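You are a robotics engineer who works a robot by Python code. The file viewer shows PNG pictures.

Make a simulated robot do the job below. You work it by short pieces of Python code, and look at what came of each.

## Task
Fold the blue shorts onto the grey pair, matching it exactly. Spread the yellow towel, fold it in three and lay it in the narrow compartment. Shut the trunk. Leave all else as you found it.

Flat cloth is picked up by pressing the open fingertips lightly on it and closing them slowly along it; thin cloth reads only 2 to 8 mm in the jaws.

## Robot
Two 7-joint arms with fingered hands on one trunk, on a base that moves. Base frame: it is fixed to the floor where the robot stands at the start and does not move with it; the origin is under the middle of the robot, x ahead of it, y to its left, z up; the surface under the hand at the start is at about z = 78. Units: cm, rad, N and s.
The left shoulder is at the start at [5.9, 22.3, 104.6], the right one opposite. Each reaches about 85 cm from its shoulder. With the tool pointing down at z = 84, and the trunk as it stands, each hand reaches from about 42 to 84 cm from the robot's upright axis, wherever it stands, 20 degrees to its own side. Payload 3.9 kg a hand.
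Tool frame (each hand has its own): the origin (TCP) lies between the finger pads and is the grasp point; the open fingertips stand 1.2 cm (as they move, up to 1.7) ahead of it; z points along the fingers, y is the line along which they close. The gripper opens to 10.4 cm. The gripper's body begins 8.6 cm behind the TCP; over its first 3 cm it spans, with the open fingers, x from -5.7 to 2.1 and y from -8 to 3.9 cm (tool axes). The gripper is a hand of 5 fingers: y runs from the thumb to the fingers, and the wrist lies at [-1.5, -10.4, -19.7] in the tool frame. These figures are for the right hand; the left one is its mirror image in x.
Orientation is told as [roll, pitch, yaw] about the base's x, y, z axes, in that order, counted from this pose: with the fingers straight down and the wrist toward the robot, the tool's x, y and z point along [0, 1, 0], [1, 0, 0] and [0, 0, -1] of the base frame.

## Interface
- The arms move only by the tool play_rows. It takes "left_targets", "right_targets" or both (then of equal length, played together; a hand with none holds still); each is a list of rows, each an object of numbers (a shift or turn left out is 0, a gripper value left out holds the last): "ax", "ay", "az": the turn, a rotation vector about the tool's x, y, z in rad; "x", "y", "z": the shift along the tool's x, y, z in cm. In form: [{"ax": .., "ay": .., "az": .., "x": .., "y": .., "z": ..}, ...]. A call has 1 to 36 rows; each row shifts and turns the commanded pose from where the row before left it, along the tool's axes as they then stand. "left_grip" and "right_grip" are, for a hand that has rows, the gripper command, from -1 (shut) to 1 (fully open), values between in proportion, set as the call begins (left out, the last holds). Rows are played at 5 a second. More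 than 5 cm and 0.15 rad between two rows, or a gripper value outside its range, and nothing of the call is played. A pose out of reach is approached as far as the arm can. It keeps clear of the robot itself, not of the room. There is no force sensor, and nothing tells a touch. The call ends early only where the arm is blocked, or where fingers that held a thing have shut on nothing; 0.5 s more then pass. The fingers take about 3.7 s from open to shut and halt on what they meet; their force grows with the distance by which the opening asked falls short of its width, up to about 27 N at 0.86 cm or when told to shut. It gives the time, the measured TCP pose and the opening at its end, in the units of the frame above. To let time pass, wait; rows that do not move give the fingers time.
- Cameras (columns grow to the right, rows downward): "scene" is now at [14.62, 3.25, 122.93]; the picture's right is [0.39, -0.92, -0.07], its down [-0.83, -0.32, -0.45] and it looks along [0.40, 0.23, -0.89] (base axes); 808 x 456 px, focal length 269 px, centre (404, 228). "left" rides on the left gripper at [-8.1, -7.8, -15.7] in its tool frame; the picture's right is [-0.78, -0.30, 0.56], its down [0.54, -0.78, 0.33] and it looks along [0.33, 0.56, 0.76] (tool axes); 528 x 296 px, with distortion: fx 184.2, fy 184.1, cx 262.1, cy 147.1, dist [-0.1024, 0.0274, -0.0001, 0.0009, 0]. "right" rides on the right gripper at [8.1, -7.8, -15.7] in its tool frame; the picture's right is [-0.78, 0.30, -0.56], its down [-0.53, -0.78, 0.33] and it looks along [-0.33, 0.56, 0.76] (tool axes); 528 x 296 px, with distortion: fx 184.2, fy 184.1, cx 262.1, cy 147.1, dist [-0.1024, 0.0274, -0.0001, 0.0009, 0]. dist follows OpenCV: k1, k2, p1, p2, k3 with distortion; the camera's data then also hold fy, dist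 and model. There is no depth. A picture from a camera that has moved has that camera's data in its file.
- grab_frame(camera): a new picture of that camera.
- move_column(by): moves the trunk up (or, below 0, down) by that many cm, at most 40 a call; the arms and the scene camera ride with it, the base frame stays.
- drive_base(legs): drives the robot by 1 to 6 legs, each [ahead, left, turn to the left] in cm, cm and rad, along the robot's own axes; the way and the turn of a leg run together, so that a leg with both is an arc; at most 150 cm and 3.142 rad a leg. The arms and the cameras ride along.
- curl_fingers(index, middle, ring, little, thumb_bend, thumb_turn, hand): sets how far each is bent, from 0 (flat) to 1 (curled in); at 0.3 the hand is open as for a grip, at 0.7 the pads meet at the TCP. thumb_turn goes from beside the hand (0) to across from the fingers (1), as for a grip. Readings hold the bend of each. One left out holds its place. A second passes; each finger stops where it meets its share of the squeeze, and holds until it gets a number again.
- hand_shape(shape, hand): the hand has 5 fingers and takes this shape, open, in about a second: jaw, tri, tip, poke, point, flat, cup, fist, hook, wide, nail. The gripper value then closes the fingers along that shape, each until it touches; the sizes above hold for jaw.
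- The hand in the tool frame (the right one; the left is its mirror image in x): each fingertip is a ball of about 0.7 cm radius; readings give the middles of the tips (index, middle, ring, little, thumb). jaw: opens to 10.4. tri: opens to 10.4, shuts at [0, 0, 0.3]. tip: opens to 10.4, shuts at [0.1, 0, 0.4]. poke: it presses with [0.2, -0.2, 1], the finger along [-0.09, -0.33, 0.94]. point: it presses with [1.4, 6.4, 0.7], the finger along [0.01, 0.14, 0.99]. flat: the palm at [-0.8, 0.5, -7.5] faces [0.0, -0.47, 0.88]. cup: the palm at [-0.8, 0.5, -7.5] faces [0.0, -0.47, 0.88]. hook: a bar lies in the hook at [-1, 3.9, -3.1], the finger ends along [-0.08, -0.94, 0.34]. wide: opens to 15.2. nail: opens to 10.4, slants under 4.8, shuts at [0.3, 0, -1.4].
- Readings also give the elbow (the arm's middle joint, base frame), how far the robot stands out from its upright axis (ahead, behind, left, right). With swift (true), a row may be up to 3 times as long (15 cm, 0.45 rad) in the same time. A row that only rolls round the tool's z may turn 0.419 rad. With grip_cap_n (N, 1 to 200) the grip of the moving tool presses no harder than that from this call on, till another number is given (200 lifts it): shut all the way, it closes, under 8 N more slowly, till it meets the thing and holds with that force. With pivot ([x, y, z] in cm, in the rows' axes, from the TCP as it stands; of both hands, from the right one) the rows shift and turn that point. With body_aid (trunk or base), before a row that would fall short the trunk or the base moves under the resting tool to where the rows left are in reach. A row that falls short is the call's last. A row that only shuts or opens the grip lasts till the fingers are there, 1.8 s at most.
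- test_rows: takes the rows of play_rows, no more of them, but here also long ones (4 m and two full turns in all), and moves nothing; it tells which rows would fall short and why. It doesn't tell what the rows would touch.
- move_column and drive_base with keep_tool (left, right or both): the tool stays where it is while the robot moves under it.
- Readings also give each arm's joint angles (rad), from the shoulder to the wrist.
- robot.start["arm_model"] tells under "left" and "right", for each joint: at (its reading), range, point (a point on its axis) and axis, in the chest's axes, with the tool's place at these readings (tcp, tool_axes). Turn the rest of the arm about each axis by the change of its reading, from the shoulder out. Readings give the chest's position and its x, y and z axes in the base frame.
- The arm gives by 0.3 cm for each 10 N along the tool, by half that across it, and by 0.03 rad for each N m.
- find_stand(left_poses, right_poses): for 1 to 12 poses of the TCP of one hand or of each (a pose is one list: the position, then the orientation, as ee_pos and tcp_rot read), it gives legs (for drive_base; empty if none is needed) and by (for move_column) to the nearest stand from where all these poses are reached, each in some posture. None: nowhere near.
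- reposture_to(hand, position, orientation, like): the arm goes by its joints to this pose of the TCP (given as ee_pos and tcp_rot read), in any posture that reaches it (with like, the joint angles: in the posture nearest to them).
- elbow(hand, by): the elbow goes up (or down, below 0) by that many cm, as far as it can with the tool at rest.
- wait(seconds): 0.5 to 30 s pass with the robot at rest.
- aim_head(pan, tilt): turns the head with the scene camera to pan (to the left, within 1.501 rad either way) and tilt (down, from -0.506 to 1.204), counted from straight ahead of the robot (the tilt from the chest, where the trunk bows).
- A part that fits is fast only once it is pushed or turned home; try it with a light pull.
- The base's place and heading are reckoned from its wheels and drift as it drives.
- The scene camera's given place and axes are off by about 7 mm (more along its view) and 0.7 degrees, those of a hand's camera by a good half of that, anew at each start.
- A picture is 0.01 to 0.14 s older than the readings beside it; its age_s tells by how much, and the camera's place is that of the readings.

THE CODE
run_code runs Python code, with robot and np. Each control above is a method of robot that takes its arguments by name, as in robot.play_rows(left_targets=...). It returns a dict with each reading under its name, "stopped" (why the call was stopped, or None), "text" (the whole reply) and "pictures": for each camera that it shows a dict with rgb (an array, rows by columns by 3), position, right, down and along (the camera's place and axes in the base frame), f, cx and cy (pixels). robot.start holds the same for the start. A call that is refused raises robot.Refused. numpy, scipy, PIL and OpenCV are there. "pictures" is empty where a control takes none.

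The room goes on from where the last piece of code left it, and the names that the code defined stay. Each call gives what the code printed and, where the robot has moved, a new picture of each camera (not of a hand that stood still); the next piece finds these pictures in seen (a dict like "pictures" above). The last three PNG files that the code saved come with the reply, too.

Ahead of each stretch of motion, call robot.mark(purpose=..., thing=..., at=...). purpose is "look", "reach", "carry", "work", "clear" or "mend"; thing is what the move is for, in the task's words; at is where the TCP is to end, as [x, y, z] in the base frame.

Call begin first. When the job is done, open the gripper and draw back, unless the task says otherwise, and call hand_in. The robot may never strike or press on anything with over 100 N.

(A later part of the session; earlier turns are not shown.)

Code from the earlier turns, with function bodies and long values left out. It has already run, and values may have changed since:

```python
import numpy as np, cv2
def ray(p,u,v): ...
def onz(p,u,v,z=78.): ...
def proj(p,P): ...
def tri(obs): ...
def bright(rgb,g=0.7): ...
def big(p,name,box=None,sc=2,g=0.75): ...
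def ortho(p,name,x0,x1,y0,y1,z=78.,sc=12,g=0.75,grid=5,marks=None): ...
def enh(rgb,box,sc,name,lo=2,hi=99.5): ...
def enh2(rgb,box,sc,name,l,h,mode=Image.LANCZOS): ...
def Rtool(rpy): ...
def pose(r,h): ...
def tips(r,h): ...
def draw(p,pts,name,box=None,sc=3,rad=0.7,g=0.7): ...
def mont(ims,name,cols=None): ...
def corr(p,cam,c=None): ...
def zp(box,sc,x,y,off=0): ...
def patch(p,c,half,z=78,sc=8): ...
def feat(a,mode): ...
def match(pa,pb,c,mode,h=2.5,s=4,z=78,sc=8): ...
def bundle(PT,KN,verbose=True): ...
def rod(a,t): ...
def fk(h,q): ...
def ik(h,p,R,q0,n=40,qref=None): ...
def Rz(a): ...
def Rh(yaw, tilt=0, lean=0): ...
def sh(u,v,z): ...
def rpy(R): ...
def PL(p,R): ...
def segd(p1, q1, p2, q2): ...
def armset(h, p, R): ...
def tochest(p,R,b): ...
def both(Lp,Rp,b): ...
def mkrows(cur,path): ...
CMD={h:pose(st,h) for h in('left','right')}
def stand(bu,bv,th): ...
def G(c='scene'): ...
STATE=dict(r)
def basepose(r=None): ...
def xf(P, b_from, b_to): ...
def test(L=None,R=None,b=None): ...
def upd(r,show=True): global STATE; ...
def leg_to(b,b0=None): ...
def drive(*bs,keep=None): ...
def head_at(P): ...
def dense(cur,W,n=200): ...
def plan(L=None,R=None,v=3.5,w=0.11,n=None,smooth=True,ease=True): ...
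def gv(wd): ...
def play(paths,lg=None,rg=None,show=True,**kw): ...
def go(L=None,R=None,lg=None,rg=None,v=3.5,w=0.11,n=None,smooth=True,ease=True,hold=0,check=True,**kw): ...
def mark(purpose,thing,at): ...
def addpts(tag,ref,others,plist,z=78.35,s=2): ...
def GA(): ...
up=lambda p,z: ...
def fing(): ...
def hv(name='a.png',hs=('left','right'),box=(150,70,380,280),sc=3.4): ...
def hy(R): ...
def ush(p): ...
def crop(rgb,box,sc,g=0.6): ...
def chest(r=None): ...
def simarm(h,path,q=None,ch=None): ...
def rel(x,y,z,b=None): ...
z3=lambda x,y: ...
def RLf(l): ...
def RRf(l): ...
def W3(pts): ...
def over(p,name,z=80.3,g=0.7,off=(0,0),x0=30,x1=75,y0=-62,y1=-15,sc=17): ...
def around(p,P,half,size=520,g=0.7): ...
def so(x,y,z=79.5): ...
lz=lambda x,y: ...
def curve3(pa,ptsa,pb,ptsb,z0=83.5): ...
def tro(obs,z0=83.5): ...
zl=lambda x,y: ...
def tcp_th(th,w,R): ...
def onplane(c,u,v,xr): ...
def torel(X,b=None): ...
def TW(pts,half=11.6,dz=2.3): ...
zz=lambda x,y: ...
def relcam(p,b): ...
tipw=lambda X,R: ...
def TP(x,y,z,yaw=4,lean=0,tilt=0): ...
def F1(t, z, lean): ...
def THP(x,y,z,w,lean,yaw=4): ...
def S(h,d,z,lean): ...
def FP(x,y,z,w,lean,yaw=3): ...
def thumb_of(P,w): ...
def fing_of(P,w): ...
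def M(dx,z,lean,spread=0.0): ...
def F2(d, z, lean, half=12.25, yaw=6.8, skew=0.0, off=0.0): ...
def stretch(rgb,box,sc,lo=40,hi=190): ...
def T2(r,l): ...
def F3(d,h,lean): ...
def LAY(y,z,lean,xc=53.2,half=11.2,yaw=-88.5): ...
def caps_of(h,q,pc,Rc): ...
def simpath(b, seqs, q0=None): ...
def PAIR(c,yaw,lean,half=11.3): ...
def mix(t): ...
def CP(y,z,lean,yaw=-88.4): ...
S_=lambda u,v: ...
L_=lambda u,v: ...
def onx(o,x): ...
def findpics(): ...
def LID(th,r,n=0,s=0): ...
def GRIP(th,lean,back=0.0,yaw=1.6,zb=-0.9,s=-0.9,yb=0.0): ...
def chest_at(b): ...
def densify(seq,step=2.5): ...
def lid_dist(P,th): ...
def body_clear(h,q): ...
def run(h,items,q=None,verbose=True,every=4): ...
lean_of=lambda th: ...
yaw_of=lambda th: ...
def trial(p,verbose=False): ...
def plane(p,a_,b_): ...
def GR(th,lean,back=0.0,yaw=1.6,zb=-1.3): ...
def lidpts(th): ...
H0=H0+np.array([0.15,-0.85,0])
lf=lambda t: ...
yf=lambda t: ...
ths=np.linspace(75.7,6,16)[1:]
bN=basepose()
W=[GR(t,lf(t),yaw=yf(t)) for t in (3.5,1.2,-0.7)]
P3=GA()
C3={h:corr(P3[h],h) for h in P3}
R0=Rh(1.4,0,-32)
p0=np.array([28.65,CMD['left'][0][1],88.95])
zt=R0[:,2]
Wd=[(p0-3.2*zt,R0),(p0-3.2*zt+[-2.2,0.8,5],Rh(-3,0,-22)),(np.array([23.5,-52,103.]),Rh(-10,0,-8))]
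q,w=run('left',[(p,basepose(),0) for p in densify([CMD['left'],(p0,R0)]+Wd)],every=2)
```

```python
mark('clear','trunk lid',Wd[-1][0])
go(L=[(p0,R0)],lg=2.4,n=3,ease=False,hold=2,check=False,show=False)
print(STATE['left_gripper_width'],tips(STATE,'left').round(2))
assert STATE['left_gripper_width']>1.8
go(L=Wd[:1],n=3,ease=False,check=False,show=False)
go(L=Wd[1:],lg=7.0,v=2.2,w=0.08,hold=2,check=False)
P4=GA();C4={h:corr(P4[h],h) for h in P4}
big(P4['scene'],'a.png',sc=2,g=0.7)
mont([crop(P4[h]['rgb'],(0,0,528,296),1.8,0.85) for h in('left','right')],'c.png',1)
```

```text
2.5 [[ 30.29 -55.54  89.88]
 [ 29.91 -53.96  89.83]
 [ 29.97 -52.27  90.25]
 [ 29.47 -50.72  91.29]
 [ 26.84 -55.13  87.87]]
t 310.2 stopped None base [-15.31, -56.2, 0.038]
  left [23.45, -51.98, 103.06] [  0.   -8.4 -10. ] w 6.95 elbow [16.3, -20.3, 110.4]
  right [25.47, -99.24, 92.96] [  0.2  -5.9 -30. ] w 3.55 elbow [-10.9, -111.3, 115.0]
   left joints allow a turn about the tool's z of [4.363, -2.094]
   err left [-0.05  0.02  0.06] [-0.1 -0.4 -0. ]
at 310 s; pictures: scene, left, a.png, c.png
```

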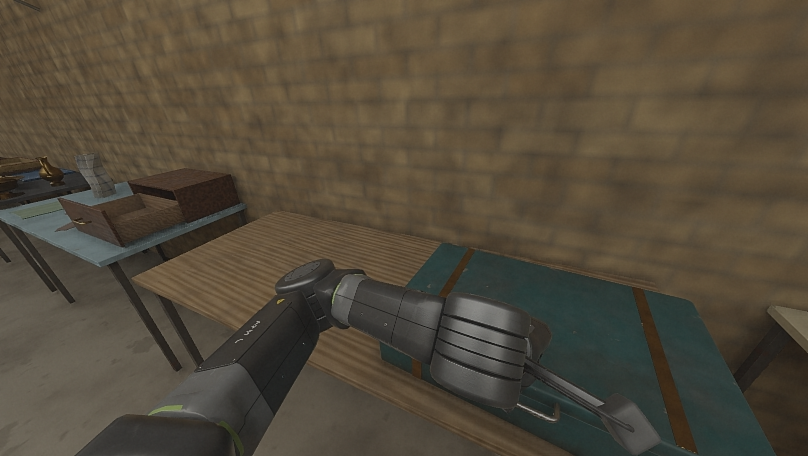

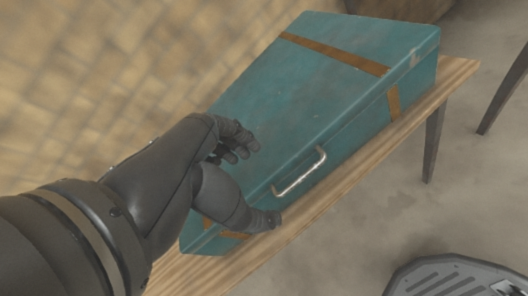

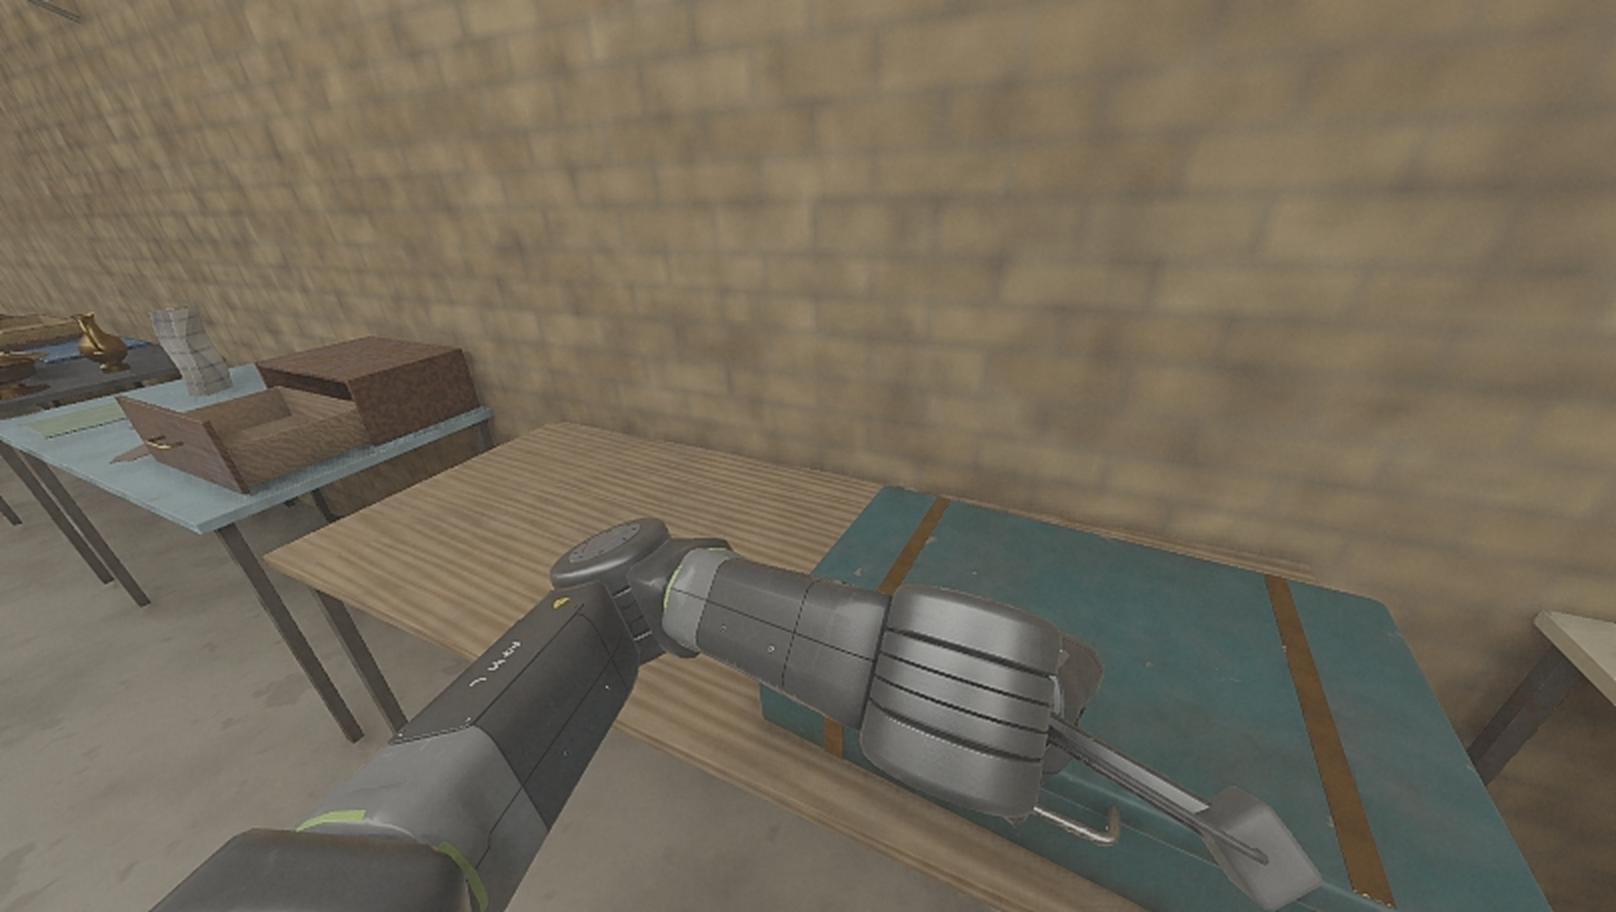

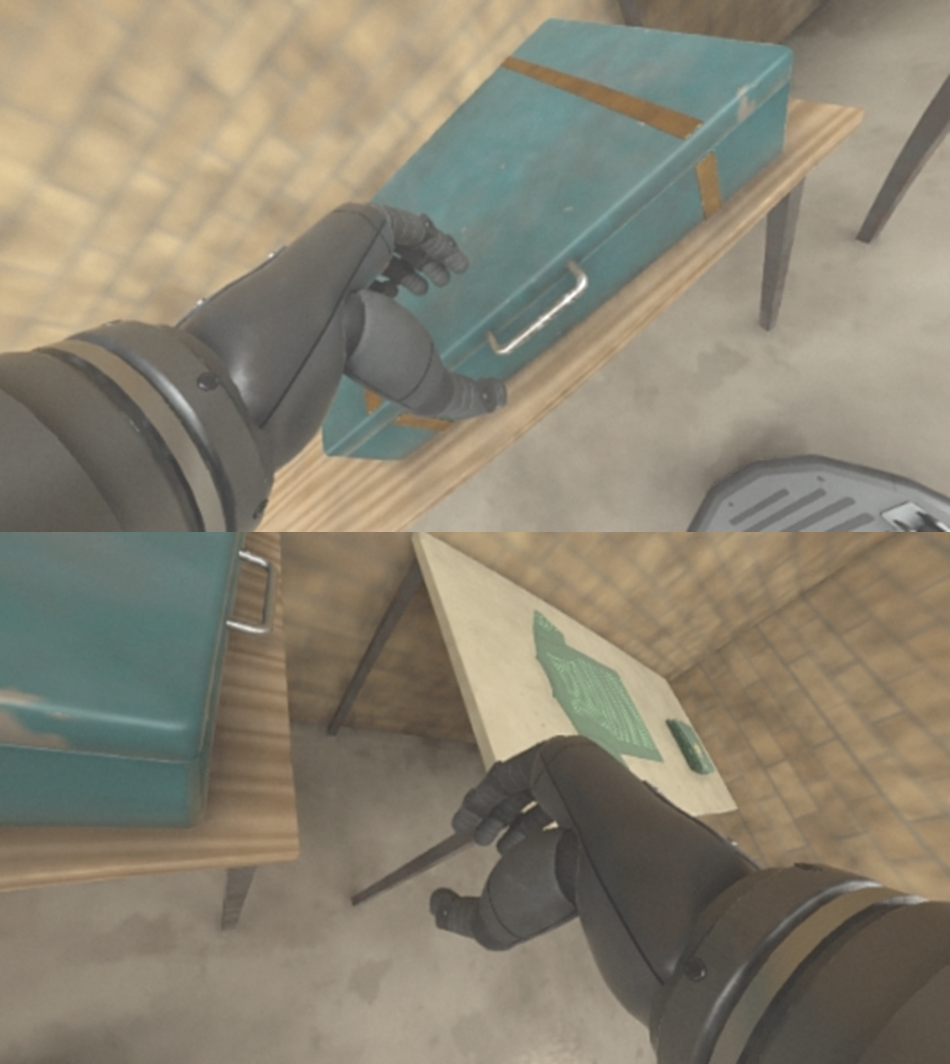

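```python
mont([crop(P3['right']['rgb'],(0,70,140,180),5.5,0.8),crop(G('right')['rgb'],(0,70,140,180),5.5,0.8)],'d.png')
```

```text
at 310 s; pictures: d.png
```

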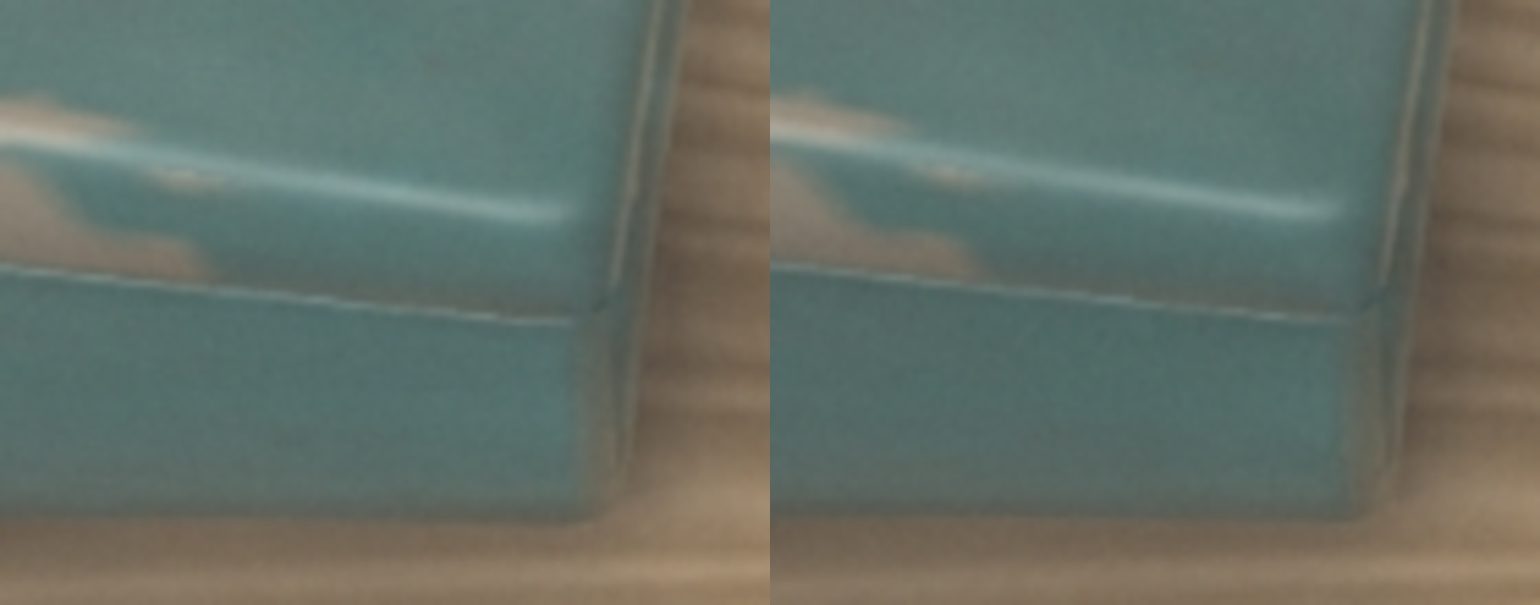

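Request:
hand_in()

```text
Handed in.
```

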